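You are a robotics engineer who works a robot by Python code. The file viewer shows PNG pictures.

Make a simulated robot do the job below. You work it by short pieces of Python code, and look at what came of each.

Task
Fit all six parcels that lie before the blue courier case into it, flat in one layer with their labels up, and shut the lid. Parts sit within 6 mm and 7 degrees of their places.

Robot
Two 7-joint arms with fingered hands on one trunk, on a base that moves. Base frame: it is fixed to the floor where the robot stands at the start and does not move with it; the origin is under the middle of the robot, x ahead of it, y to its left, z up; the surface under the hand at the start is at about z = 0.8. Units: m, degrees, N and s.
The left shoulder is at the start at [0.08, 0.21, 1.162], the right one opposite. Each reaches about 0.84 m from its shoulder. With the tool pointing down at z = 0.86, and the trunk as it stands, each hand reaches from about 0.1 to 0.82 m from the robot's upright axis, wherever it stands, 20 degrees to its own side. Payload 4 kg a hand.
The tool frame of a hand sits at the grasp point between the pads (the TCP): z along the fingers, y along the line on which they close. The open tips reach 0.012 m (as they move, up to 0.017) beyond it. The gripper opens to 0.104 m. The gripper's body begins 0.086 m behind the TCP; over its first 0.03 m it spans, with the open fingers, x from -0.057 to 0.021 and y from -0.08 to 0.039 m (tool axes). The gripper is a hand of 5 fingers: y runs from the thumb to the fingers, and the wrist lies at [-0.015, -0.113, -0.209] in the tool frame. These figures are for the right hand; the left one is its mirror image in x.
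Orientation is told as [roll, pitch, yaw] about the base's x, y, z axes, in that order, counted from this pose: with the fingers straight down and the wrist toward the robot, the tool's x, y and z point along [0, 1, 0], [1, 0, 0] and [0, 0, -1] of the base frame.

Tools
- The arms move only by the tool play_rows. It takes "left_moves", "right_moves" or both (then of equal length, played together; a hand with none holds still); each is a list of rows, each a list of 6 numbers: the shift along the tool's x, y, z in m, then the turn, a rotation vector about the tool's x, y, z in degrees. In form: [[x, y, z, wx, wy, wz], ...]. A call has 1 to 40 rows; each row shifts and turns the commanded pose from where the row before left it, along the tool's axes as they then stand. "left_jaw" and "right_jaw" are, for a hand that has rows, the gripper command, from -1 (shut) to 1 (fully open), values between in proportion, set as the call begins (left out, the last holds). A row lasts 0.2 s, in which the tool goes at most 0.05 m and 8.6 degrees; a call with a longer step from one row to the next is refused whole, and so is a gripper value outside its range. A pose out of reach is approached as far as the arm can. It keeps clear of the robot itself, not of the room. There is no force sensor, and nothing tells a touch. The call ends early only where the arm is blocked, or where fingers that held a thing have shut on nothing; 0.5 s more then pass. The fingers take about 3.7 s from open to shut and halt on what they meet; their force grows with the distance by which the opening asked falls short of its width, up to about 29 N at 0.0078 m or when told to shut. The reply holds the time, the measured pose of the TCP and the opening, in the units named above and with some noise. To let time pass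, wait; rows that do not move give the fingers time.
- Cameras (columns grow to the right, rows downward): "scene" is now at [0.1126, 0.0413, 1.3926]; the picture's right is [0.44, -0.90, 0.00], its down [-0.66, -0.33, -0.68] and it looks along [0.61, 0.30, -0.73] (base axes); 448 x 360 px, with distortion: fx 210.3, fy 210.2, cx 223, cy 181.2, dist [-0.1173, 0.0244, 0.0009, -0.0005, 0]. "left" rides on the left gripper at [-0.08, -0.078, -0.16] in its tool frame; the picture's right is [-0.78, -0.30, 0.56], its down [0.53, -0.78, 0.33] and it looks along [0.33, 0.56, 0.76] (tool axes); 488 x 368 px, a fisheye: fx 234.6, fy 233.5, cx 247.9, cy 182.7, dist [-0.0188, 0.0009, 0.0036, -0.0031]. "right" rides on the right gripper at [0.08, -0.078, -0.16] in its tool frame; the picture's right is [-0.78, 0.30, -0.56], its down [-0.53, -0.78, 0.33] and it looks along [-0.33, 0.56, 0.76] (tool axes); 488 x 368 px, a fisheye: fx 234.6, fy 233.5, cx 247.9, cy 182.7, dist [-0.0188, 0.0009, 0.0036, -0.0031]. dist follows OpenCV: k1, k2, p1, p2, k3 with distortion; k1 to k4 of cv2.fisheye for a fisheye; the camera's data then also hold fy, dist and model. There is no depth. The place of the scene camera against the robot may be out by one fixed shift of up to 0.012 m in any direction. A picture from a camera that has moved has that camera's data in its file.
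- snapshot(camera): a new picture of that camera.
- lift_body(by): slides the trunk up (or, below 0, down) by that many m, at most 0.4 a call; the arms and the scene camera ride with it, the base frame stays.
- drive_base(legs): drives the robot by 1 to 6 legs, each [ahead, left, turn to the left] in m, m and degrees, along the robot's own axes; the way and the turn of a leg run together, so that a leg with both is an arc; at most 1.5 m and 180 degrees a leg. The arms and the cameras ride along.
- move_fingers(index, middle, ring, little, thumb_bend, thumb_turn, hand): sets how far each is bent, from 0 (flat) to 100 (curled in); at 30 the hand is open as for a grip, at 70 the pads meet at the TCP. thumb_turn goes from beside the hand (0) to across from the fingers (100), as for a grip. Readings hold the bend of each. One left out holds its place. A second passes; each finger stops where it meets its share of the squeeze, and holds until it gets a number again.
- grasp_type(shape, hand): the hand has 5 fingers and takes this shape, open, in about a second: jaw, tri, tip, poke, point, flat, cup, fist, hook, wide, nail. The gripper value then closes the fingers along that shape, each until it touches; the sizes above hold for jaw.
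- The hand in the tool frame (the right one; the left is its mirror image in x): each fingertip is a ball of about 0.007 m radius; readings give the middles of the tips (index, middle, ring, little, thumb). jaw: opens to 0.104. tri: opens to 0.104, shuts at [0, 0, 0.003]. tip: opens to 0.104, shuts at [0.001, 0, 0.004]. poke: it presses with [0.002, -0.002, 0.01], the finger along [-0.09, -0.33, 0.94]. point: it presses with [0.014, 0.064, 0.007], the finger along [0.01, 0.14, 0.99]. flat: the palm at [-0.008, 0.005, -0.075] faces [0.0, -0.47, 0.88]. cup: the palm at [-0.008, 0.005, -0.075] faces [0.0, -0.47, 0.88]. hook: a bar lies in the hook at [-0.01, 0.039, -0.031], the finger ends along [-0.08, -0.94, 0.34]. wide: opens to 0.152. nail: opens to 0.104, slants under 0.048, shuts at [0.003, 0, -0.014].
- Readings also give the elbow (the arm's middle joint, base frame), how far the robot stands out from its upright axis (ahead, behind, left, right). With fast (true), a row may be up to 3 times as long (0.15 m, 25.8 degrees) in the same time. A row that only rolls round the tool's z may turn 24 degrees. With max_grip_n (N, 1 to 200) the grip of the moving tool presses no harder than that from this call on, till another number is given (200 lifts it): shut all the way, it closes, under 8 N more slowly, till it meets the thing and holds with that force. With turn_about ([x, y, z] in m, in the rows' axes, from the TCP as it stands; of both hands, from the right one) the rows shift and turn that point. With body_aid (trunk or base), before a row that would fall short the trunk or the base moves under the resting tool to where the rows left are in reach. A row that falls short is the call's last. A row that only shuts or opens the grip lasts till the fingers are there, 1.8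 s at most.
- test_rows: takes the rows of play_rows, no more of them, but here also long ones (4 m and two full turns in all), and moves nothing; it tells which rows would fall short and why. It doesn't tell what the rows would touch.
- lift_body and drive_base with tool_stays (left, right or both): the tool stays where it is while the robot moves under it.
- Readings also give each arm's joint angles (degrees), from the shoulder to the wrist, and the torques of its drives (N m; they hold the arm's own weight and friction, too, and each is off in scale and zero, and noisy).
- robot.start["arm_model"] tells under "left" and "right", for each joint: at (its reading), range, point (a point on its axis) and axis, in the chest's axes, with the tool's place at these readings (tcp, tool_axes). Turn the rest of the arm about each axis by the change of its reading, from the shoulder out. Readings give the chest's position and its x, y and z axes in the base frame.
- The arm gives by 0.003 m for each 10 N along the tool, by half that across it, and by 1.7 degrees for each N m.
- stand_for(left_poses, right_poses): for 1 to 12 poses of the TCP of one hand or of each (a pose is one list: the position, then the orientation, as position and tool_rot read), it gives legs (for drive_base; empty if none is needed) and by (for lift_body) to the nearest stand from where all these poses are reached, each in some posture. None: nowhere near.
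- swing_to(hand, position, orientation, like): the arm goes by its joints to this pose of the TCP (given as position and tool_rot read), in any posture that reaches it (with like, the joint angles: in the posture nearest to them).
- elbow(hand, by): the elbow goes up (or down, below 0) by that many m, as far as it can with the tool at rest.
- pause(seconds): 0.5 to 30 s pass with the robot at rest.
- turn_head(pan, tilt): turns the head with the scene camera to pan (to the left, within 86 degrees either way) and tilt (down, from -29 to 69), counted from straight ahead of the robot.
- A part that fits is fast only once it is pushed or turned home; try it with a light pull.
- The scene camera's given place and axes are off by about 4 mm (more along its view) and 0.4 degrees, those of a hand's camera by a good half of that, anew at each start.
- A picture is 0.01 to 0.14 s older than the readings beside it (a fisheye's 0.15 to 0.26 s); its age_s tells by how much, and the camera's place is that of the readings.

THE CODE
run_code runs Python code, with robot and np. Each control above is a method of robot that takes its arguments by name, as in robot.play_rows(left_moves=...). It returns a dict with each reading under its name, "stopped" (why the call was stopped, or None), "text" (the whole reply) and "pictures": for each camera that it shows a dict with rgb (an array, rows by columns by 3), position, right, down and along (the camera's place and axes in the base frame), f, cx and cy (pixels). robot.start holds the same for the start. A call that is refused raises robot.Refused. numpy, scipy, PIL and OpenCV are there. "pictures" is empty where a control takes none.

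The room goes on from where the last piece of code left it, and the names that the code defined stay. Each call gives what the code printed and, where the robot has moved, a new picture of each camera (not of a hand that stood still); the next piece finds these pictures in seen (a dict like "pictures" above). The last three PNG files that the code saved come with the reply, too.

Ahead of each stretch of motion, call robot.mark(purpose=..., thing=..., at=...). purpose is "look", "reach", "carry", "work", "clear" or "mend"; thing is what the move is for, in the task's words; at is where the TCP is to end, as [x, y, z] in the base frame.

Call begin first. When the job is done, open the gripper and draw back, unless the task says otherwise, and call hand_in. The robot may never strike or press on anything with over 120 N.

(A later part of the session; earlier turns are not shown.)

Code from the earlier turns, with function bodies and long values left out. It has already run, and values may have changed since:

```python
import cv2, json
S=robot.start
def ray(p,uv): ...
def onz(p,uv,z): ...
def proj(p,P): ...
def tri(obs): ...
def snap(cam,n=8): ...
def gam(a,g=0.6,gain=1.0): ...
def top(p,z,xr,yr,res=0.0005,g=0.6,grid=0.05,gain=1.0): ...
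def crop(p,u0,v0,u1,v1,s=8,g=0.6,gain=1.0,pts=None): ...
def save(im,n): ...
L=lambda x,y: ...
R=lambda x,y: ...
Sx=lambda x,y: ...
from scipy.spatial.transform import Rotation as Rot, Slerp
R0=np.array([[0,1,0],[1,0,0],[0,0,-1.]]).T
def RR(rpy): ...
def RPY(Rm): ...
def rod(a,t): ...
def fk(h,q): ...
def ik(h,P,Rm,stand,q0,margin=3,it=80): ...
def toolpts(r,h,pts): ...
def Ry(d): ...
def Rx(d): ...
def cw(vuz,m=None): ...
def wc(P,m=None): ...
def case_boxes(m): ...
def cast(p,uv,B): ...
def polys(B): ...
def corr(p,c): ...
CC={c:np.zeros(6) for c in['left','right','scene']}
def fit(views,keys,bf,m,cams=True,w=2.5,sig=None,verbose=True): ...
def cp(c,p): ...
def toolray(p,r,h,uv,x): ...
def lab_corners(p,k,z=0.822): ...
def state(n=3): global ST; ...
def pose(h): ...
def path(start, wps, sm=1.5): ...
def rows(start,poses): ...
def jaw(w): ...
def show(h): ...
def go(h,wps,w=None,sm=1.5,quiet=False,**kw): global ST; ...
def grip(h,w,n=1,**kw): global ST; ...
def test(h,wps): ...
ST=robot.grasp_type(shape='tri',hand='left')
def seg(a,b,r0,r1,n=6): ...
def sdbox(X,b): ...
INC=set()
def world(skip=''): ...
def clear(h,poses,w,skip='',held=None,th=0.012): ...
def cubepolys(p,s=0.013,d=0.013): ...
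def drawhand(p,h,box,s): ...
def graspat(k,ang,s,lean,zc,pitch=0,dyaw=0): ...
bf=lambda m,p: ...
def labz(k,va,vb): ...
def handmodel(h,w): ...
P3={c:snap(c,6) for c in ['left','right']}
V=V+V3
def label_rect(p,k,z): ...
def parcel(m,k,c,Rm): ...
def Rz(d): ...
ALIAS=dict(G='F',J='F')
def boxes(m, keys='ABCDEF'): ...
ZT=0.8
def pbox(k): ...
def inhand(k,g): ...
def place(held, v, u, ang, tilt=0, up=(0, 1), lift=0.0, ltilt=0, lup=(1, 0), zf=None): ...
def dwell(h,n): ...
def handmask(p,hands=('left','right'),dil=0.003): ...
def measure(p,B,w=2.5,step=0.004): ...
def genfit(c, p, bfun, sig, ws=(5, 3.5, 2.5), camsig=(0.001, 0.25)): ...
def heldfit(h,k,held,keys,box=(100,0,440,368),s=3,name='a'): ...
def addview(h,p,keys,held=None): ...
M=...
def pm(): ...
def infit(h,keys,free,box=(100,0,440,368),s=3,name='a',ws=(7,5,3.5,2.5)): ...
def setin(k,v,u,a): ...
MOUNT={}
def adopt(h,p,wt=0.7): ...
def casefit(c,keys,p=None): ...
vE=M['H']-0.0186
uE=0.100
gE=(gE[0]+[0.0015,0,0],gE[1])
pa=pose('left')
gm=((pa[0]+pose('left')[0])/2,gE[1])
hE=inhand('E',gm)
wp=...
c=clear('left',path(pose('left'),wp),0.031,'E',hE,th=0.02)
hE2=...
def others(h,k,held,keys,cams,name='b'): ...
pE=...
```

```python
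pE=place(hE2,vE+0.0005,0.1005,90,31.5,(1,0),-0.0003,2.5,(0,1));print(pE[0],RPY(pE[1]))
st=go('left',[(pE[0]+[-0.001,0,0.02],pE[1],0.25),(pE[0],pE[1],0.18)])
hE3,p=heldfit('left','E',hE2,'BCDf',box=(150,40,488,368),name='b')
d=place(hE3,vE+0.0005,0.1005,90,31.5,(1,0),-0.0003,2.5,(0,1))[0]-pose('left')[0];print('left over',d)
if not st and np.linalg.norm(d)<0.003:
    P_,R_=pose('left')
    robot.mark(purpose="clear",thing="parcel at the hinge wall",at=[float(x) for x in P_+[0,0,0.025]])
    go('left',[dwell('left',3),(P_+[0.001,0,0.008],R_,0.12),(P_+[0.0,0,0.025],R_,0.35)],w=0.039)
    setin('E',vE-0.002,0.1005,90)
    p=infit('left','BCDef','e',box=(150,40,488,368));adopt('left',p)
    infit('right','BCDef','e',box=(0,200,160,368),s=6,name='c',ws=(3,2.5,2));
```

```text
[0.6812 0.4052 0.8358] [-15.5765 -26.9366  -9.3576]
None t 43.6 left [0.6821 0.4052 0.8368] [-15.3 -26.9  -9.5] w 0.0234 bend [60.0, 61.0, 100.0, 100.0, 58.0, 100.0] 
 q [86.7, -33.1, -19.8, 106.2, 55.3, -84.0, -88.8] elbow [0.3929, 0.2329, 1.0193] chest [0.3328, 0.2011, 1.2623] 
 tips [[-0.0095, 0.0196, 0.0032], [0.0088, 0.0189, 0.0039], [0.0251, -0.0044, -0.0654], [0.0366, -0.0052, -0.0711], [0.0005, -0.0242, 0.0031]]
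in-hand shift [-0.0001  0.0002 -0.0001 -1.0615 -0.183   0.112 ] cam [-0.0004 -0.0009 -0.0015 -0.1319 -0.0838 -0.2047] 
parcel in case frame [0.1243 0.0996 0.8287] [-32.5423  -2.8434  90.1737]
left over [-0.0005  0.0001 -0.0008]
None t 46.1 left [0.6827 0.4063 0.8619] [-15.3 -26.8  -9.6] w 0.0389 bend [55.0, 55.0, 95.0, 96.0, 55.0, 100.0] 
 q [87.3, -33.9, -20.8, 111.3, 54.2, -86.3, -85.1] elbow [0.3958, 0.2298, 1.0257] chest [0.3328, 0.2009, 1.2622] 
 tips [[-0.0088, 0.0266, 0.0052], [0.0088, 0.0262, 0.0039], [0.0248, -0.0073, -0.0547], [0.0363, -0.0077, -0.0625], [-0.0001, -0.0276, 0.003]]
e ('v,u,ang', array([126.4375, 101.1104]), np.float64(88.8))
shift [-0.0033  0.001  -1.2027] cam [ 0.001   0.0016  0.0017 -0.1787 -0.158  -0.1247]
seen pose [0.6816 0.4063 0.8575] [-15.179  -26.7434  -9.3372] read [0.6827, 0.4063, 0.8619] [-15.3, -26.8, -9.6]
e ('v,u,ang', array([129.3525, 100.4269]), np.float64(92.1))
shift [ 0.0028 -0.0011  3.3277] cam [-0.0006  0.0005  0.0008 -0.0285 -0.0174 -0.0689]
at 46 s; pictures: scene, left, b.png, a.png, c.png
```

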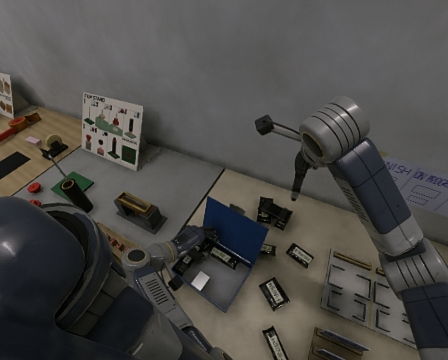

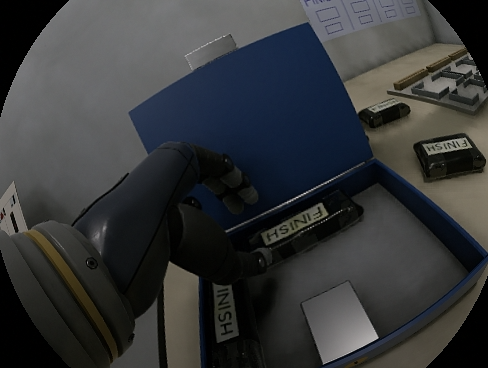

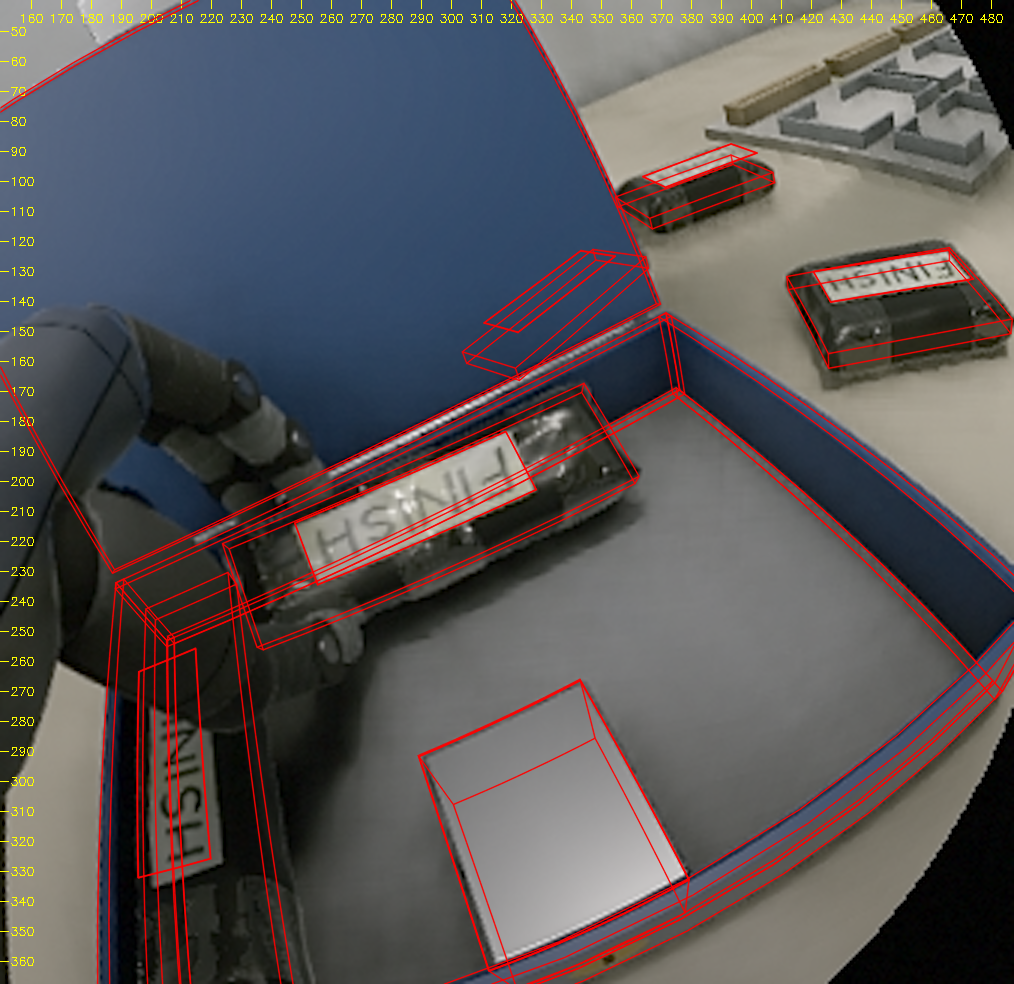

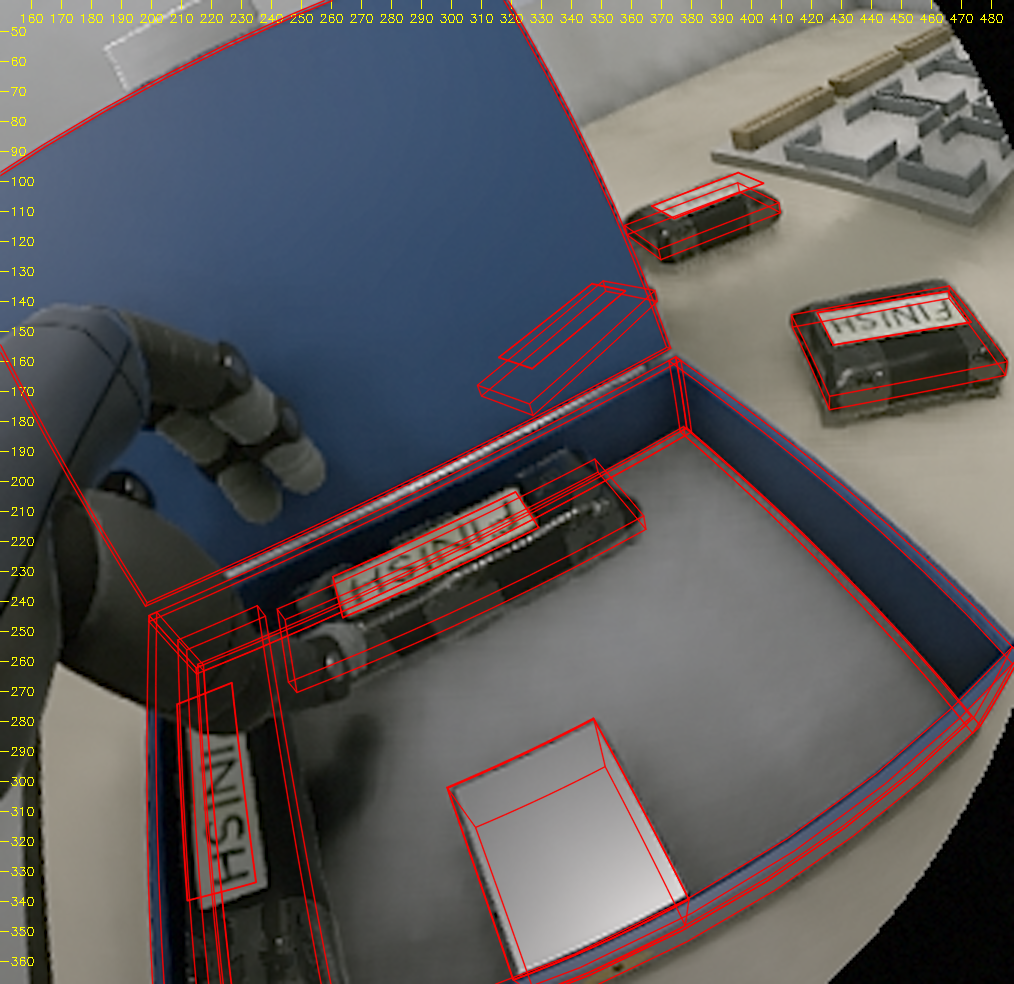

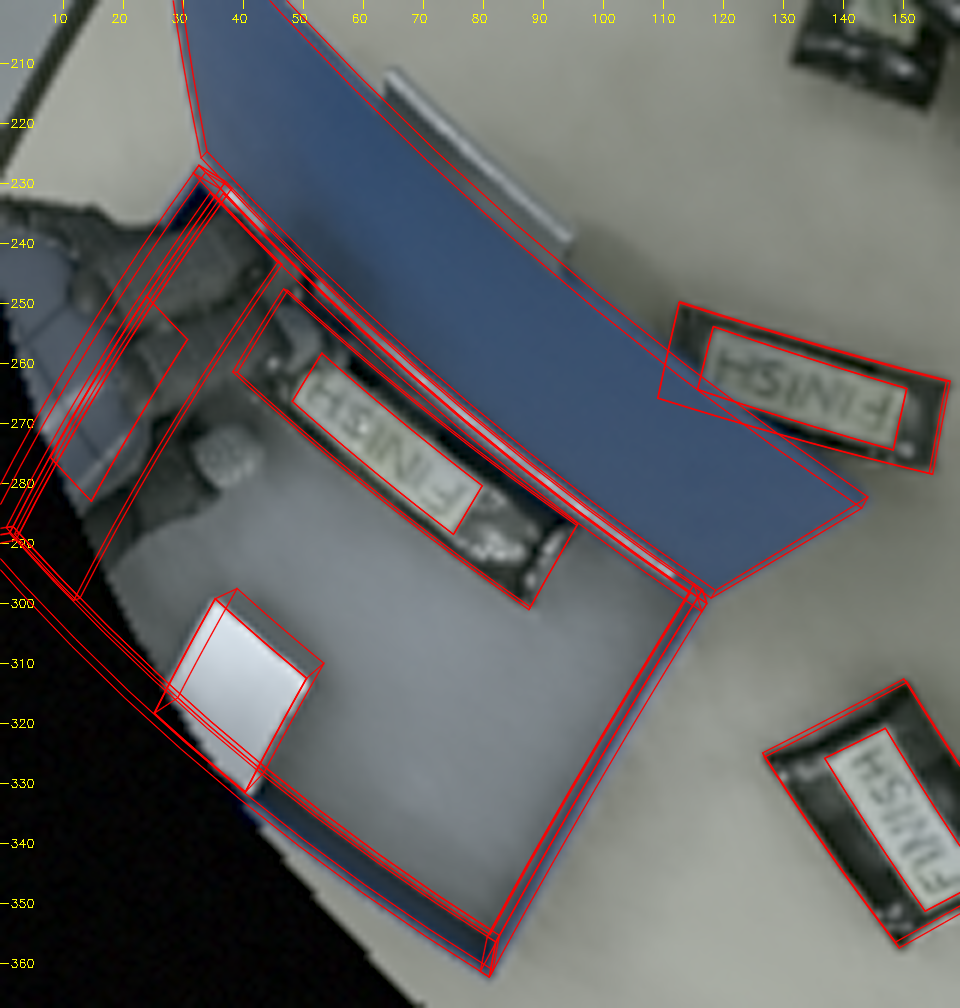

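```python
M['zi']=0.805
def boxes(m,keys='ABCDEF'):
    B=case_boxes(m)
    for k in keys:
        K=ALIAS.get(k,k.upper())
        B+=parcel(m,K,np.array([m[k+'x'],m[k+'y'],(m['zi'] if k.islower() else m['zT'])+m[K+'h']/2]),Rz(m[k+'a']))
    return B
def jointfit(cams,keys,free,extra=(),ws=(4,3,2.5,2)):
    global M
    vs=[]
    for c in cams:
        q=snap(c,6);q['mask']=handmask(q);q['keys']=keys;genfit(c,q,lambda x:boxes(M,''.join(k for k in keys if k not in free)),[],ws=(5,3,2));vs.append((c,q))
    for w in ws: M=fit(vs,[k+n for k in free for n in 'xya']+list(extra),bf,M,cams=False,w=w,verbose=False)
    for k in free:
        print(k,('v,u,ang',(wc([M[k+'x'],M[k+'y'],0])[:2]*1000).round(1),round(float(M[k+'a']-M['th']),1)) if k.islower() else [round(float(M[k+n]),4) for n in 'xya'])
    print({k:round(float(M[k]),4) for k in extra});return dict(vs)
def casetop(c,p,z=0.822,res=0.00025,keys=''):
    p=cp(c,p);vs=np.arange(0.165,-0.012,-res);us=np.arange(0.212,-0.012,-res);Vv,Uu=np.meshgrid(vs,us,indexing='ij')
    uv=proj(p,cw(np.stack([Vv.ravel(),Uu.ravel(),np.full(Vv.size,z)],1))).astype(np.float32).reshape(Vv.shape+(2,))
    im=np.ascontiguousarray(gam(cv2.remap(p['rgb'].astype(np.float32),uv[...,0],uv[...,1],cv2.INTER_CUBIC),0.5))
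    px=lambda q:np.array([[(0.212-x[1])/res,(0.165-x[0])/res] for x in q]).astype(np.int32)
    cv2.polylines(im,[px([(0,0),(0,M['W']),(M['H'],M['W']),(M['H'],0)]),px([(0,M['bu0']),(M['bv'],M['bu0']),(M['bv'],M['bu1']),(0,M['bu1'])])],True,(255,255,0),1)
    for k in keys:
        b=pbox(k.upper());cv2.polylines(im,[px(wc(b[0]+(np.array([[1,1,0],[1,-1,0],[-1,-1,0],[-1,1,0]])*b[2])@b[1].T))],True,(255,0,0),1)
    return im
J=jointfit(['left','right','scene'],'ABCDef','ef',['zi'])
save(np.hstack([casetop('right',J['right'],keys='ef'),casetop('scene',J['scene'],keys='ef')]),'a')
```

```text
e ('v,u,ang', array([129.2, 100.8]), 92.7)
f ('v,u,ang', array([ 76.4, 179.7]), -1.1)
{'zi': 0.8055}
at 46 s; pictures: a.png
```

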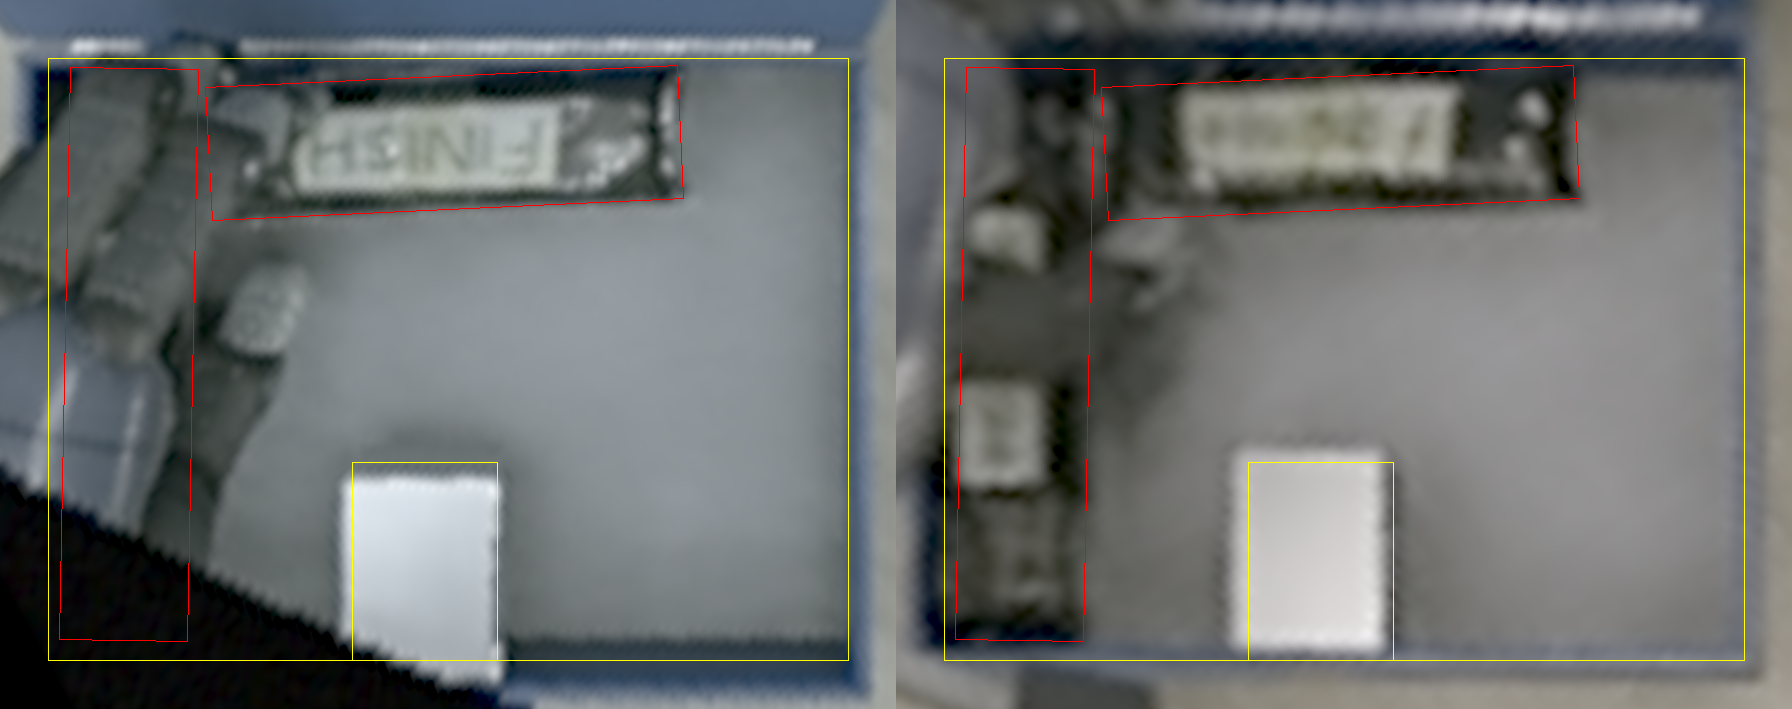

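```python
P_,R_=pose('left');Rn=RR([-12,-33,-9]);tt=Rn@[0,-0.0245,0.003]
a=cw([0.099,0.136,0.8225])-tt;b=cw([0.1088,0.136,0.8225])-tt
wp=[(a+[0,0,.012],Rn,0.5),(a,Rn,0.25),(b,Rn,0.08)]
print(wc(P_+R_@[0,-0.0276,0.003]),clear('left',path(pose('left'),wp),0.033,'',th=0.008));test('left',wp)
robot.mark(purpose="work",thing="parcel at the hinge wall, nudged home",at=[float(x) for x in b])
go('left',wp,w=0.033)
setin('E',0.1322,0.1008,90.3)
J=jointfit(['left','right','scene'],'ABCDef','ef',['zi']);adopt('left',J['left'])
save(np.hstack([casetop('right',J['right'],keys='ef'),casetop('scene',J['scene'],keys='ef')]),'a')
```

```text
[0.099  0.1401 0.8438] {'tips-far': 4.2, 'tips-lid': 0.7, 'tips-E': -6.2}
every row is in reach
left fingertips at the last pose, as now bent (base frame): [[0.709, 0.388, 0.855], [0.713, 0.405, 0.851], [0.661, 0.441, 0.878], [0.66, 0.455, 0.881], [0.666, 0.403, 0.824]]
None t 48.0 left [0.6864 0.4004 0.8402] [-12.1 -33.   -8.9] w 0.0308 bend [57.0, 57.0, 95.0, 96.0, 58.0, 100.0] 
 q [87.5, -36.4, -17.4, 104.9, 61.6, -82.8, -97.8] elbow [0.3933, 0.2188, 1.0311] chest [0.3327, 0.2009, 1.2622] 
 tips [[-0.009, 0.0241, 0.0043], [0.009, 0.0235, 0.0046], [0.025, -0.0069, -0.0565], [0.0363, -0.0077, -0.0625], [0.0012, -0.0245, 0.0022]]
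e ('v,u,ang', array([131.6, 100.6]), 90.4)
f ('v,u,ang', array([ 75.3, 180.5]), 0.5)
{'zi': 0.8051}
seen pose [0.6868 0.4007 0.8412] [-12.1733 -32.9537  -8.6597] read [0.6864, 0.4004, 0.8402] [-12.1, -33.0, -8.9]
at 48 s; pictures: scene, left, a.png
```

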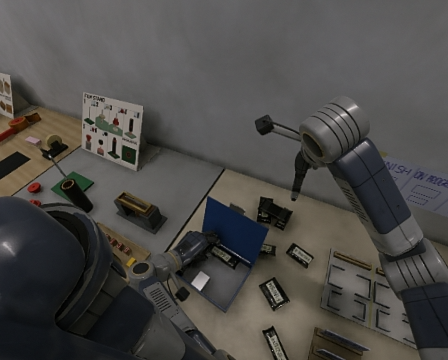

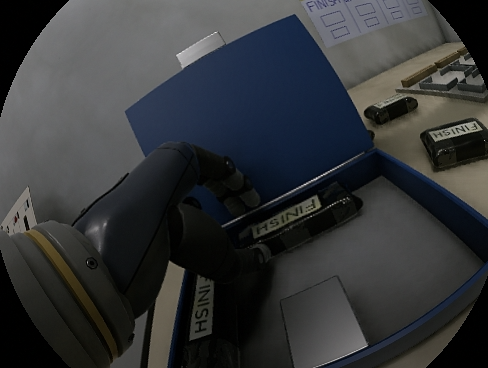

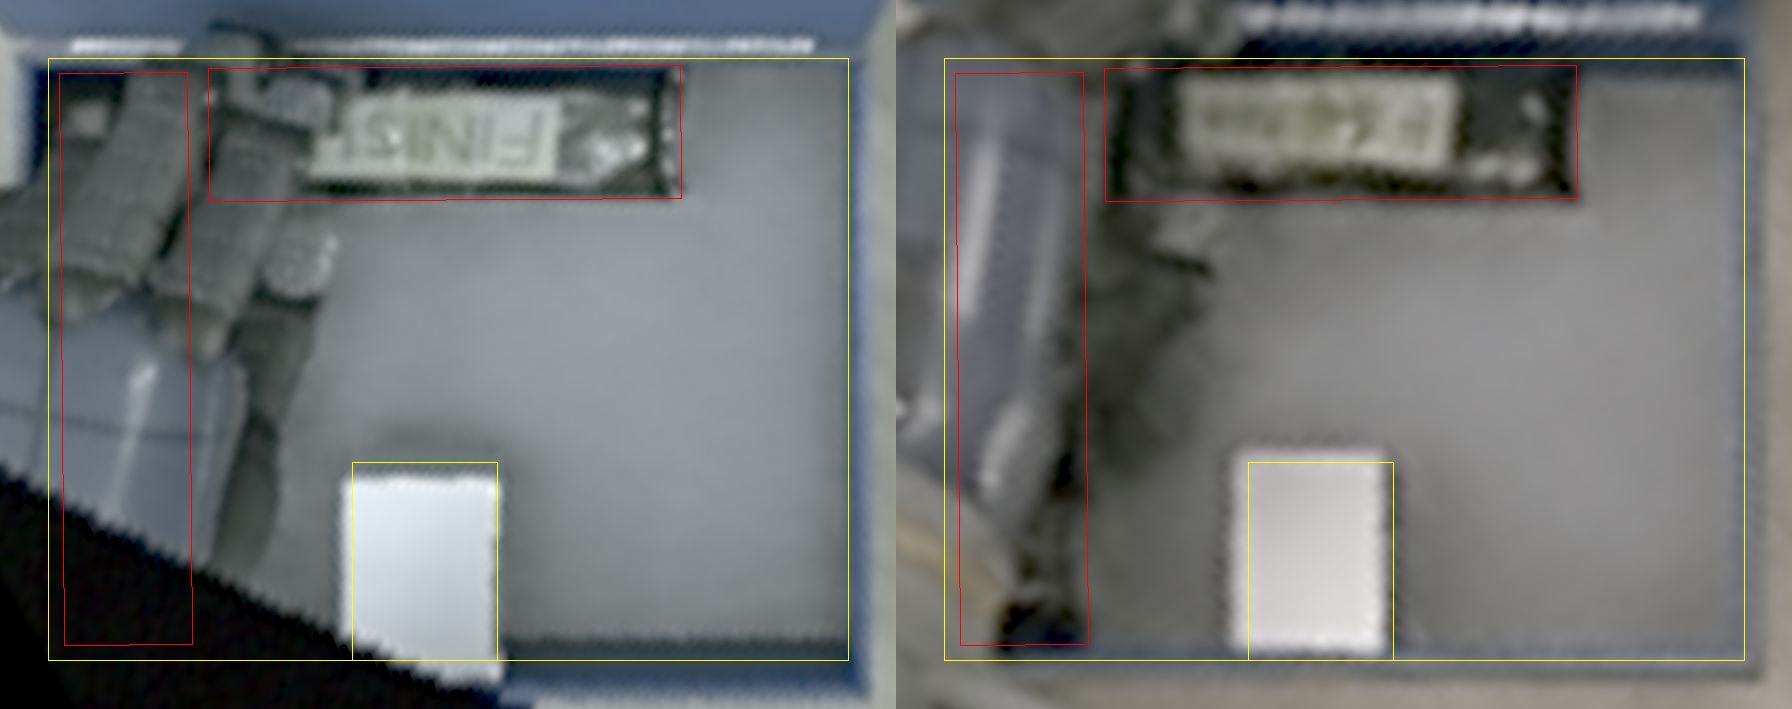

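```python
rr={'left_position':[0.854,0.5256,0.819],'left_tool_rot':[-40.9,0.2,-13.]};q=cp('right',P3['right'])
for n,uv,x in [('ringPIP',(45.2,136.5),0.018),('ringDIP',(33.8,139.3),0.018),('idxPIP',(56.7,135.8),-0.02),('idxDIP',(59,147.7),-0.017),('thIP',(34,163),-0.008),('thMCP',(24,151),0)]: print(n,toolray(q,rr,'left',uv,x))
M['zf']=0.8055
_hm3=handmodel
def handmodel(h,w):
    d=_hm3(h,w)
    c=np.r_[seg([-.029,.02,-.085],[-.027,.018,-.04],.011,.01),seg([-.027,.018,-.04],[-.026,-.008,-.04],.01,.009),seg([-.047,.012,-.088],[-.042,.014,-.048],.011,.01),seg([-.042,.014,-.048],[-.038,-.008,-.046],.01,.009)]
    if h=='left':c[:,0]*=-1
    d['curled']=c;return d
vD=(M['bv']+M['H'])/2;uD=0.0186
for s in(0.004,0,-0.006):
  for lean in(8,12,16):
    g=graspat('D',M['Da']-90,s,-lean,0.8145);hD=inhand('D',g);pD=place(hD,vD,uD,180,29,(0,-1),0.0005)
    print(s,lean,clear('right',[g],0.046,'D',th=0.016),RPY(pD[1]),clear('right',[pD,(pD[0]+[0,0,.03],pD[1])],0.03,'D',hD,th=0.009))
```

```text
ringPIP [ 0.018   0.0161 -0.038 ]
ringDIP [ 0.018  -0.0092 -0.0496]
idxPIP [-0.02    0.0326 -0.0356]
idxDIP [-0.017   0.026  -0.0103]
thIP [-0.008  -0.0359 -0.0175]
thMCP [-0.     -0.0409 -0.0492]
0.004 8 {'tips-table': 5.7, 'thumb-lid': 14.5, 'palm-lid': 1.3, 'wrist-lid': 11.3} [ 8.     29.     82.4456] {'tips-rwall': 1.8, 'tips-floor': 1.8, 'tips-table': 7.3, 'tips-E': 4.0, 'fingers-E': -1.6, 'curled-lid': 7.8, 'palm-lid': 8.3, 'held-far': 3.3, 'held-rwall': 6.4, 'held-floor': 0.5, 'held-lid': 9.0, 'held-table': 6.0, 'held-E': -4.0}
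0.004 12 {'tips-table': 5.1, 'palm-lid': 9.8} [12.     29.     82.4456] {'tips-rwall': 1.8, 'tips-floor': 1.3, 'tips-table': 6.8, 'tips-E': 4.1, 'fingers-E': -3.2, 'curled-lid': 1.1, 'palm-lid': 1.4, 'held-far': 3.3, 'held-rwall': 6.4, 'held-floor': 0.5, 'held-lid': 9.0, 'held-table': 6.0, 'held-E': -4.0}
0.004 16 {'tips-table': 4.5} [16.     29.     82.4456] {'tips-rwall': 1.8, 'tips-floor': 0.8, 'tips-table': 6.3, 'tips-E': 4.3, 'fingers-E': -4.8, 'curled-far': 8.3, 'curled-lid': -5.3, 'curled-E': 8.3, 'palm-lid': -5.3, 'held-far': 3.3, 'held-rwall': 6.4, 'held-floor': 0.5, 'held-lid': 9.0, 'held-table': 6.0, 'held-E': -4.0}
0 8 {'tips-table': 5.7, 'palm-lid': 5.2, 'wrist-lid': 14.5} [ 8.     29.     82.4456] {'tips-rwall': 1.8, 'tips-floor': 1.8, 'tips-table': 7.3, 'tips-E': -0.0, 'fingers-E': -5.3, 'curled-lid': 4.0, 'palm-lid': 4.5, 'held-far': 3.3, 'held-rwall': 6.4, 'held-floor': 0.5, 'held-lid': 9.0, 'held-table': 6.0, 'held-E': -4.0}
0 12 {'tips-table': 5.1, 'palm-lid': 13.8} [12.     29.     82.4456] {'tips-rwall': 1.8, 'tips-floor': 1.3, 'tips-table': 6.8, 'tips-E': 0.1, 'fingers-E': -7.1, 'curled-lid': -2.6, 'palm-lid': -2.4, 'held-far': 3.3, 'held-rwall': 6.4, 'held-floor': 0.5, 'held-lid': 9.0, 'held-table': 6.0, 'held-E': -4.0}
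0 16 {'tips-table': 4.5} [16.     29.     82.4456] {'tips-rwall': 1.8, 'tips-floor': 0.8, 'tips-table': 6.3, 'tips-E': 0.3, 'fingers-E': -8.8, 'curled-far': 8.2, 'curled-lid': -9.1, 'curled-E': 8.3, 'palm-lid': -9.1, 'held-far': 3.3, 'held-rwall': 6.4, 'held-floor': 0.5, 'held-lid': 9.0, 'held-table': 6.0, 'held-E': -4.0}
-0.006 8 {'tips-table': 5.7, 'palm-lid': 11.2} [ 8.     29.     82.4456] {'tips-rwall': 1.8, 'tips-floor': 1.8, 'tips-table': 7.3, 'tips-E': -6.0, 'fingers-E': -10.4, 'curled-lid': -1.7, 'palm-lid': -1.2, 'held-far': 3.3, 'held-rwall': 6.4, 'held-floor': 0.5, 'held-lid': 9.0, 'held-table': 6.0, 'held-E': -4.0}
-0.006 12 {'tips-table': 5.1} [12.     29.     82.4456] {'tips-rwall': 1.8, 'tips-floor': 1.3, 'tips-table': 6.8, 'tips-E': -5.9, 'fingers-E': -11.5, 'curled-far': 7.9, 'curled-lid': -8.3, 'palm-lid': -8.1, 'held-far': 3.3, 'held-rwall': 6.4, 'held-floor': 0.5, 'held-lid': 9.0, 'held-table': 6.0, 'held-E': -4.0}
-0.006 16 {'tips-table': 4.5} [16.     29.     82.4456] {'tips-rwall': 1.8, 'tips-floor': 0.8, 'tips-table': 6.3, 'tips-E': -5.7, 'fingers-E': -12.5, 'curled-far': 4.8, 'curled-lid': -11.6, 'curled-E': 8.3, 'palm-lid': -14.8, 'wrist-lid': 3.7, 'held-far': 3.3, 'held-rwall': 6.4, 'held-floor': 0.5, 'held-lid': 9.0, 'held-table': 6.0, 'held-E': -4.0}
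at 48 s; pictures: none, as the robot has not moved
```

```python
gD=graspat('D',M['Da']-90,-0.027,-10,0.814);hD=inhand('D',gD)
for t,lt in((8,13),(10,13),(10,15)):
    pD=place(hD,vD-0.002,uD,0,t,(0,-1),0.0005,lt,(-1,0));print(t,lt,pD[0],RPY(pD[1]),clear('right',[pD,(pD[0]+[0,0,.03],pD[1])],0.03,'D',hD,th=0.009))
pD=place(hD,vD-0.002,uD,0,10,(0,-1),0.0005,14,(-1,0))
wr=[(gD[0]+[-0.005,-0.035,0.13],gD[1],0.8),(gD[0]+[0.002,-0.012,0.035],gD[1],0.6)]
print(clear('right',path(pose('right'),wr+[(gD[0],gD[1],.3)]),0.06,'D',th=0.03))
wcar=[(gD[0]+[0.003,-0.012,0.02],gD[1],0.4),(gD[0]+[0.0,-0.07,0.055],gD[1],0.8),([0.70,0.15,0.88],Rz(-45)@Rx(8)@R0,1),(pD[0]+[-0.02,-0.03,0.05],pD[1],1),(pD[0]+[-0.008,0,0.035],pD[1],0.5)]
print(clear('right',path(gD,wcar),0.03,'D',hD,th=0.02))
P_,R_=pose('left')
wl=[(P_+[-0.004,0,0.012],R_,0.3),(P_+[-0.02,0.02,0.05],R_,0.8),([0.66,0.54,0.96],RR([-5,-8,-28]),1),([0.69,0.58,1.0],RR([0,0,-35]),0.8)]
print(clear('left',path(pose('left'),wl),0.033,'',th=0.02))
def pad(a,b):
    n=max(len(a),len(b));return a+[[0]*6]*(n-len(a)),b+[[0]*6]*(n-len(b))
def test2(wl,wr):
    f=lambda h,w:rows(pose(h),[(np.array(x[0],float),x[1]) for x in w]);a,b=pad(f('left',wl),f('right',wr));print(robot.test_rows(left_moves=a,right_moves=b)['text'].split('\n')[0])
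test2(wl,wr+[gD]+wcar+[pD])
```

```text
8 13 [0.621  0.2945 0.8421] [ -3.1234  -7.7937 -95.7436] {'tips-rwall': -1.2, 'held-far': -0.7, 'held-rwall': 2.6, 'held-floor': 0.5, 'held-lid': 7.6, 'held-table': 6.0, 'held-E': 3.7}
10 13 [0.6212 0.2952 0.8425] [ -3.1936  -9.7412 -95.283 ] {'tips-rwall': 0.0, 'held-far': -0.9, 'held-rwall': 2.8, 'held-floor': 0.5, 'held-lid': 6.7, 'held-table': 6.0, 'held-E': 3.0}
10 15 [0.6225 0.295  0.8449] [ -5.2207  -9.6559 -94.9414] {'tips-rwall': 2.1, 'held-far': -1.6, 'held-rwall': 2.8, 'held-floor': 0.5, 'held-lid': 6.2, 'held-table': 6.0, 'held-E': 3.0}
{'tips-table': 4.9, 'fingers-table': 21.0, 'thumb-table': 26.4, 'curled-C': 22.3}
{'tips-table': 10.2, 'tips-C': 19.0, 'held-far': 14.6, 'held-rwall': 11.8, 'held-lid': 5.5, 'held-table': 5.3, 'held-C': 12.0, 'held-E': 13.6}
{'tips-far': 10.7, 'tips-floor': 16.5, 'tips-lid': 3.8, 'tips-E': -1.2, 'fingers-lid': 11.7, 'thumb-F': 17.2}
every row is in reach
at 48 s; pictures: scene
```

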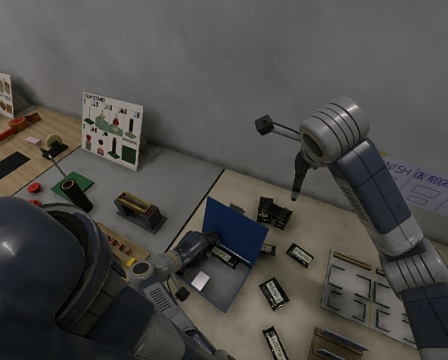

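```python
def go2(wl,wr,jl=None,jr=None):
    global ST
    f=lambda h,w:rows(pose(h),path(pose(h),w));a,b=pad(f('left',wl),f('right',wr));kw={}
    if jl is not None:kw['left_jaw']=jaw(jl)
    if jr is not None:kw['right_jaw']=jaw(jr)
    ST=robot.play_rows(left_moves=a,right_moves=b,**kw);show('left');show('right')
robot.mark(purpose="reach",thing="parcel at the lid's right edge",at=[float(x) for x in gD[0]])
ST=robot.grasp_type(shape='tri',hand='right')
go2(wl,wr,None,0.047)
J=jointfit(['left','right','scene'],'ABCDef','efD',['zi']);adopt('right',J['right'])
save(np.hstack([casetop('left',J['left'],keys='ef'),casetop('scene',J['scene'],keys='ef')]),'a')
B=boxes(M,'ABCDef');save(crop(cp('right',J['right']),0,40,340,368,s=3,pts=polys(B[:8]+B[8::4]+B[11::4])),'b')
```

```text
None t 52.1 left [0.6913 0.5802 1.    ] [  0.   -0.4 -34.7] w 0.0308 bend [57.0, 57.0, 95.0, 96.0, 58.0, 100.0] 
 q [78.4, 30.2, -33.1, 108.7, 59.4, -112.0, -47.9] elbow [0.4253, 0.5461, 0.9972] chest [0.3333, 0.2015, 1.2612] 
 tips [[-0.009, 0.0241, 0.0043], [0.009, 0.0235, 0.0046], [0.025, -0.0069, -0.0565], [0.0363, -0.0077, -0.0625], [0.0012, -0.0245, 0.0022]]
None t 52.1 right [0.7793 0.2172 0.8539] [10.   0.1 13.7] w 0.0462 bend [52.0, 52.0, 95.0, 96.0, 52.0, 100.0] 
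 q [30.6, 20.6, -74.4, 96.6, 6.5, -66.0, 38.5] elbow [0.4875, -0.0779, 0.9792] chest [0.3333, 0.2015, 1.2612] 
 tips [[0.009, 0.03, 0.0046], [-0.0089, 0.0312, 0.0036], [-0.0246, -0.0069, -0.055], [-0.0375, -0.0089, -0.0615], [-0.0003, -0.0309, 0.0024]]
e ('v,u,ang', array([132.1, 101. ]), 90.1)
f ('v,u,ang', array([ 76.6, 181.7]), -0.4)
D [0.772, 0.2583, 102.7224]
{'zi': 0.8049}
seen pose [0.7814 0.2199 0.8499] [ 9.7742  0.2974 13.7267] read [0.7793, 0.2172, 0.8539] [10.0, 0.1, 13.7]
at 52 s; pictures: scene, right, left, a.png, b.png
```

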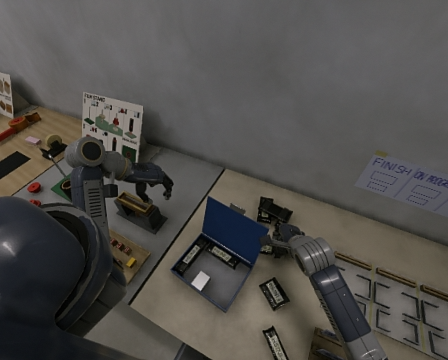

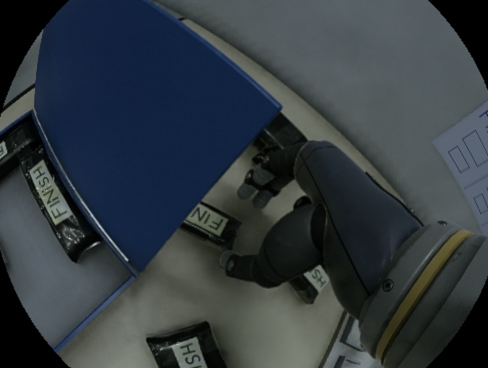

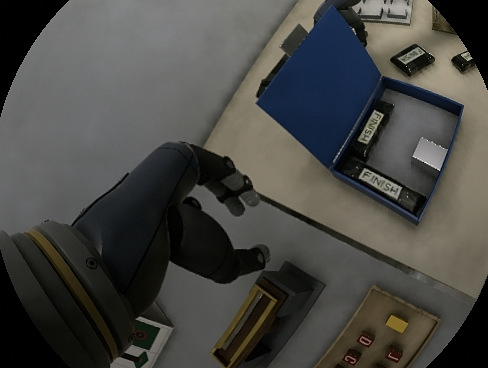

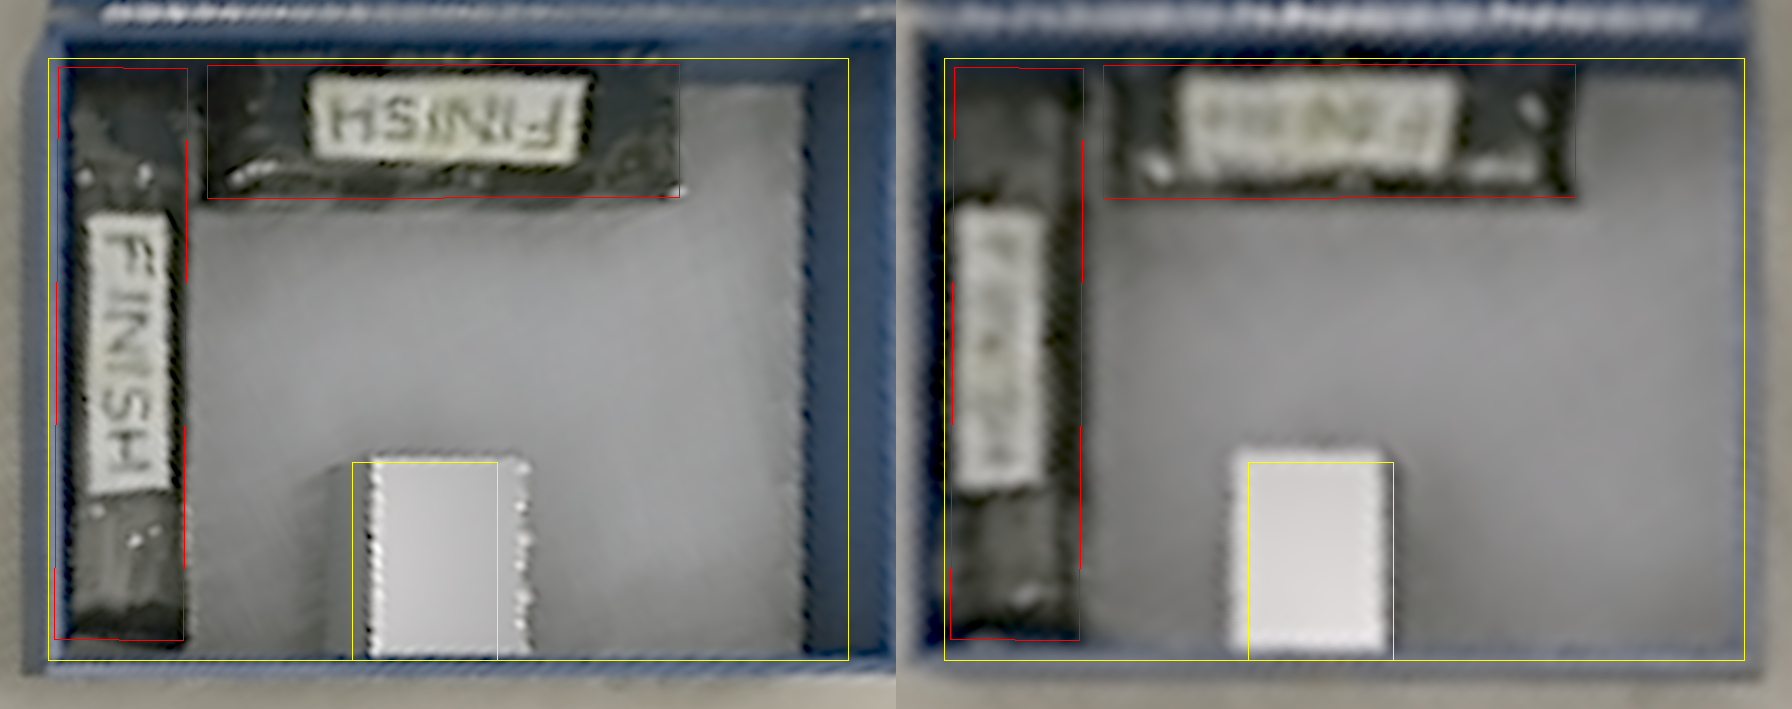

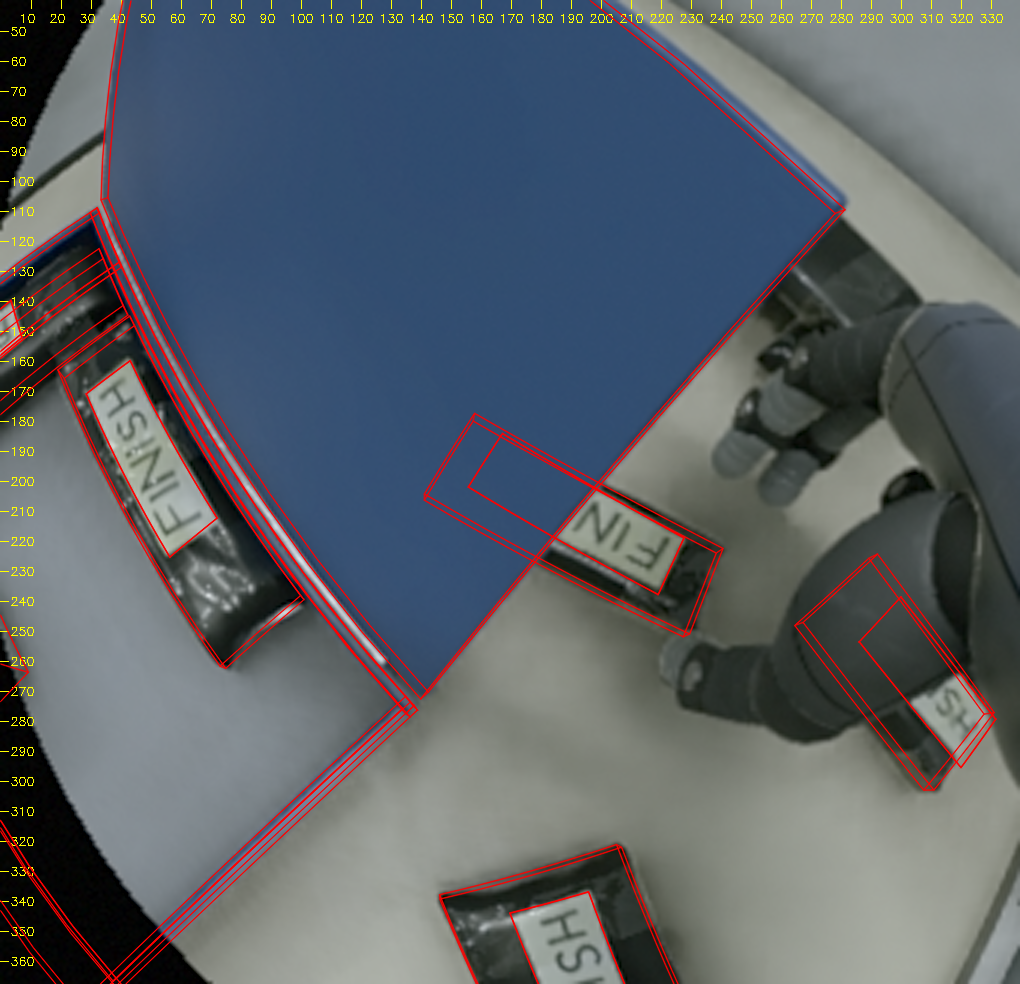

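```python
MOUNT['left']=(np.array([-.08,-.078,-.16]),MOUNT['left'][1]);MOUNT['right']=(np.array([.08,-.078,-.16]),MOUNT['right'][1])
p=J['right'];print(p['own'],CC['right'])
def toolcam(h,cc):
    A=MOUNT[h][1];q=dict(S['pictures'][h]);q['position']=MOUNT[h][0];q['right'],q['down'],q['along']=A.T;return corr(q,cc)
tips=np.array([[0.0088,0.0302,0.0042],[-0.0088,0.0302,0.0042],[0,-0.0312,0.0028]])
obs=np.array([[244.5,191.2],[260.2,200.2],[228.2,259.5]])
for cc in(np.zeros(6),CC['right'],CC['right']+p['own']): print((proj(toolcam('right',cc),tips)-obs).round(1).tolist())
for cc in(np.zeros(6),CC['left']): print('left',(proj(toolcam('left',cc),tips*[-1,1,1])-[[248.7,191.8],[234.2,200.5],[263.7,260.7]]).round(1).tolist())
M['Da']=103.5
for c in J: addview(c,J[c],'ABCDef')
V[-3][1]['keys']='ABef'
ks=[k for k in M if k not in('ph','GL','GW','JL','JW','EL','FL','tap','rnd','zT','zf')]
zf=M['zf'];M['zf']=0.8068
for w in(2.5,2): M=fit(V,ks,bf,M,w=w)
pm();print(np.array([q['own'] for c,q in V[-3:]]))
```

```text
[-0.0025 -0.0007  0.0002 -0.1485  0.0918 -0.1176] [ 0.0007  0.0022 -0.0011 -0.1578 -0.1111 -0.0066]
[[-1.2, 1.2], [-1.9, 2.1], [1.0, 0.1]]
[[-1.6, -1.9], [-2.3, -0.9], [0.6, -3.5]]
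[[0.9, -1.7], [0.0, -0.8], [3.3, -3.2]]
left [[3.7, 1.0], [3.2, 2.2], [2.7, -0.7]]
left [[-0.3, 0.8], [-0.6, 2.0], [-2.0, -1.2]]
[750, 873, 772, 685, 419, 830, 679, 299, 832, 454, 819, 542, 667, 442, 586] 2041.2
[800, 901, 753, 746, 456, 892, 744, 291, 896, 478, 917, 545, 845, 447, 674] 1957.3
{'x0': 0.5427, 'y0': 0.2838, 'th': -7.6002, 'H': 0.1501, 'W': 0.1995, 't': 0.0032, 'zt': 0.8349, 'zf': 0.8068, 'z0': 0.8029, 'bu0': 0.0876, 'bu1': 0.1239, 'bv': 0.0491, 'bz': 0.8338, 'la': 18.2657, 'll': 0.1556, 'lo': 0.004, 'Ax': 0.5178, 'Ay': 0.1189, 'Aa': 46.8912, 'AW': 0.033, 'Bx': 0.6506, 'By': 0.1733, 'Ba': 53.2679, 'BW': 0.0566, 'Cx': 0.8034, 'Cy': 0.133, 'Ca': 73.6166, 'CW': 0.0435, 'Dx': 0.7721, 'Dy': 0.2578, 'Da': 103.5372, 'DW': 0.0323, 'Ex': 0.7693, 'Ey': 0.4315, 'Ea': 89.0365, 'EW': 0.0329, 'Fx': 0.8403, 'Fy': 0.4694, 'Fa': 78.8785, 'FW': 0.0321, 'ph': 0.022, 'Gx': 0.837, 'Gy': 0.4387, 'Ga': 92.0093, 'GW': 0.0319, 'Jx': 0.8387, 'Jy': 0.3606, 'Ja': 91.8071, 'JW': 0.0321, 'Ah': 0.021, 'Bh': 0.0234, 'Ch': 0.026, 'Dh': 0.022, 'Eh': 0.0242, 'Fh': 0.0259, 'zT': 0.7998, 'tap': 0.006, 'rnd': 0.0047, 'fx': 0.6424, 'fy': 0.4536, 'fa': -8.0606, 'ex': 0.6869, 'ey': 0.3665, 'ea': 82.3586, 'zi': 0.8051} {'left': array([ 0.0043,  0.0002, -0.0005,  0.0668, -0.0967, -0.0295]), 'right': array([-0.0005,  0.0017, -0.0007, -0.2087, -0.0287, -0.0284]), 'scene': array([ 0.0036,  0.0094,  0.0002, -0.3099, -0.173 ,  0.0669])}
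[[ 0.0012 -0.0004  0.0003 -0.0224  0.0968  0.0179]
 [-0.0017 -0.      0.0002 -0.0399  0.0719 -0.0415]
 [ 0.0002 -0.0001 -0.0001 -0.0349 -0.0063  0.0037]]
at 52 s; pictures: none, as the robot has not moved
```

```python
ZI=0.8052
ST['right_position']=[0.7793,0.2172,0.8539];adopt('right',V[-2][1],0.6)
def pbox(k):
    q=k.lower() if k in INC else k
    return (np.array([M[q+'x'],M[q+'y'],(ZI if k in INC else ZT)+M[k+'h']/2]),Rz(M[q+'a']),np.array([M[k+'L']/2,M[k+'W']/2,M[k+'h']/2]),4)
gD=graspat('D',M['Da']-90,-0.027,-10,0.8142)
go('right',[(gD[0]+[0,-0.003,0.015],gD[1],0.35),(gD[0],gD[1],0.22)]);print(gD[0]);pa=pose('right')
grip('right',0.0,1,max_grip_n=16)
if 0.024<ST['right_grip_width']<0.036:
    gm=((pa[0]+pose('right')[0])/2,gD[1]);hD=inhand('D',gm);print(hD[0])
    pD=place(hD,vD-0.005,uD,0,10,(0,-1),0.0005,14,(-1,0),ZI)
    wcar=[(gm[0]+[0.001,-0.004,0.012],gD[1],0.3),(gm[0]+[0.003,-0.025,0.04],gD[1],0.7),(gm[0]+[-0.005,-0.075,0.06],Rz(-8)@gD[1],0.9),([0.70,0.15,0.88],Rz(-45)@Rx(8)@R0,1),(pD[0]+[-0.025,-0.03,0.052],pD[1],1),(pD[0]+[-0.008,0,0.036],pD[1],0.5)]
    c=clear('right',path(pose('right'),wcar),0.03,'D',hD,th=0.02);print(c)
    if min(v for k,v in c.items() if 'table' not in k)>6:
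        robot.mark(purpose="carry",thing="parcel for the right wall",at=[float(x) for x in pD[0]])
        go('right',wcar)
        hD2,p=heldfit('right','D',hD,'ABCef',box=(0,0,400,368))
        others('right','D',hD2,'ABCef',['left','scene'])
```

```text
seen pose [0.7806 0.2201 0.8525] [ 9.8641  0.1983 13.7186] read [0.7793, 0.2172, 0.8539] [10.0, 0.1, 13.7]
None t 53.4 right [0.7787 0.2295 0.819 ] [ 9.9  0.1 13.8] w 0.0462 bend [52.0, 52.0, 95.0, 96.0, 52.0, 100.0] 
 q [28.7, 18.6, -74.7, 90.7, 3.5, -60.0, 40.1] elbow [0.481, -0.07, 0.9748] chest [0.3333, 0.2016, 1.2612] 
 tips [[0.009, 0.03, 0.0046], [-0.0089, 0.0312, 0.0036], [-0.0246, -0.0069, -0.055], [-0.0375, -0.0089, -0.0615], [-0.0003, -0.0309, 0.0024]]
[0.7786 0.2309 0.8178]
None t 54.9 right [0.777  0.2297 0.8196] [ 9.9  0.1 13.8] w 0.0298 bend [60.0, 60.0, 98.0, 99.0, 58.0, 100.0] 
 q [28.6, 18.5, -74.7, 90.5, 3.4, -59.9, 40.2] elbow [0.4798, -0.0679, 0.9771] chest [0.3332, 0.2016, 1.2612] 
 tips [[0.0085, 0.0214, 0.0034], [-0.0092, 0.0208, 0.0022], [-0.0245, -0.0075, -0.0599], [-0.0356, -0.007, -0.065], [0.0002, -0.0226, 0.0018]]
[0.0268 0.001  0.0132]
{'tips-table': 11.0, 'held-far': 17.4, 'held-rwall': 12.4, 'held-lid': 7.7, 'held-table': 4.3, 'held-C': 14.7, 'held-E': 14.9}
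None t 61.9 right [0.611  0.2984 0.8778] [ -3.9  -9.5 -95.3] w 0.0285 bend [60.0, 60.0, 100.0, 100.0, 58.0, 100.0] 
 q [-89.7, 65.3, 86.8, 46.7, -99.1, -112.0, 133.5] elbow [0.3917, 0.2619, 1.1371] chest [0.3323, 0.2021, 1.2617] 
 tips [[0.0093, 0.0204, 0.0045], [-0.009, 0.0201, 0.0036], [-0.025, -0.0051, -0.065], [-0.0374, -0.0062, -0.0703], [0.0001, -0.0226, 0.0031]]
in-hand shift [-0.0021 -0.0021  0.0007  1.434   0.7542 -0.0049] cam [ 0.0017 -0.001   0.0041  0.1418  0.4353  0.2447] 
parcel in case frame [0.0899 0.0191 0.8647] [-8.3781 14.4495 -0.1665]
left sees shift [0. 0. 0. 0. 0. 0.]
scene sees shift [0. 0. 0. 0. 0. 0.]
at 62 s; pictures: scene, right, a.png, b.png
```

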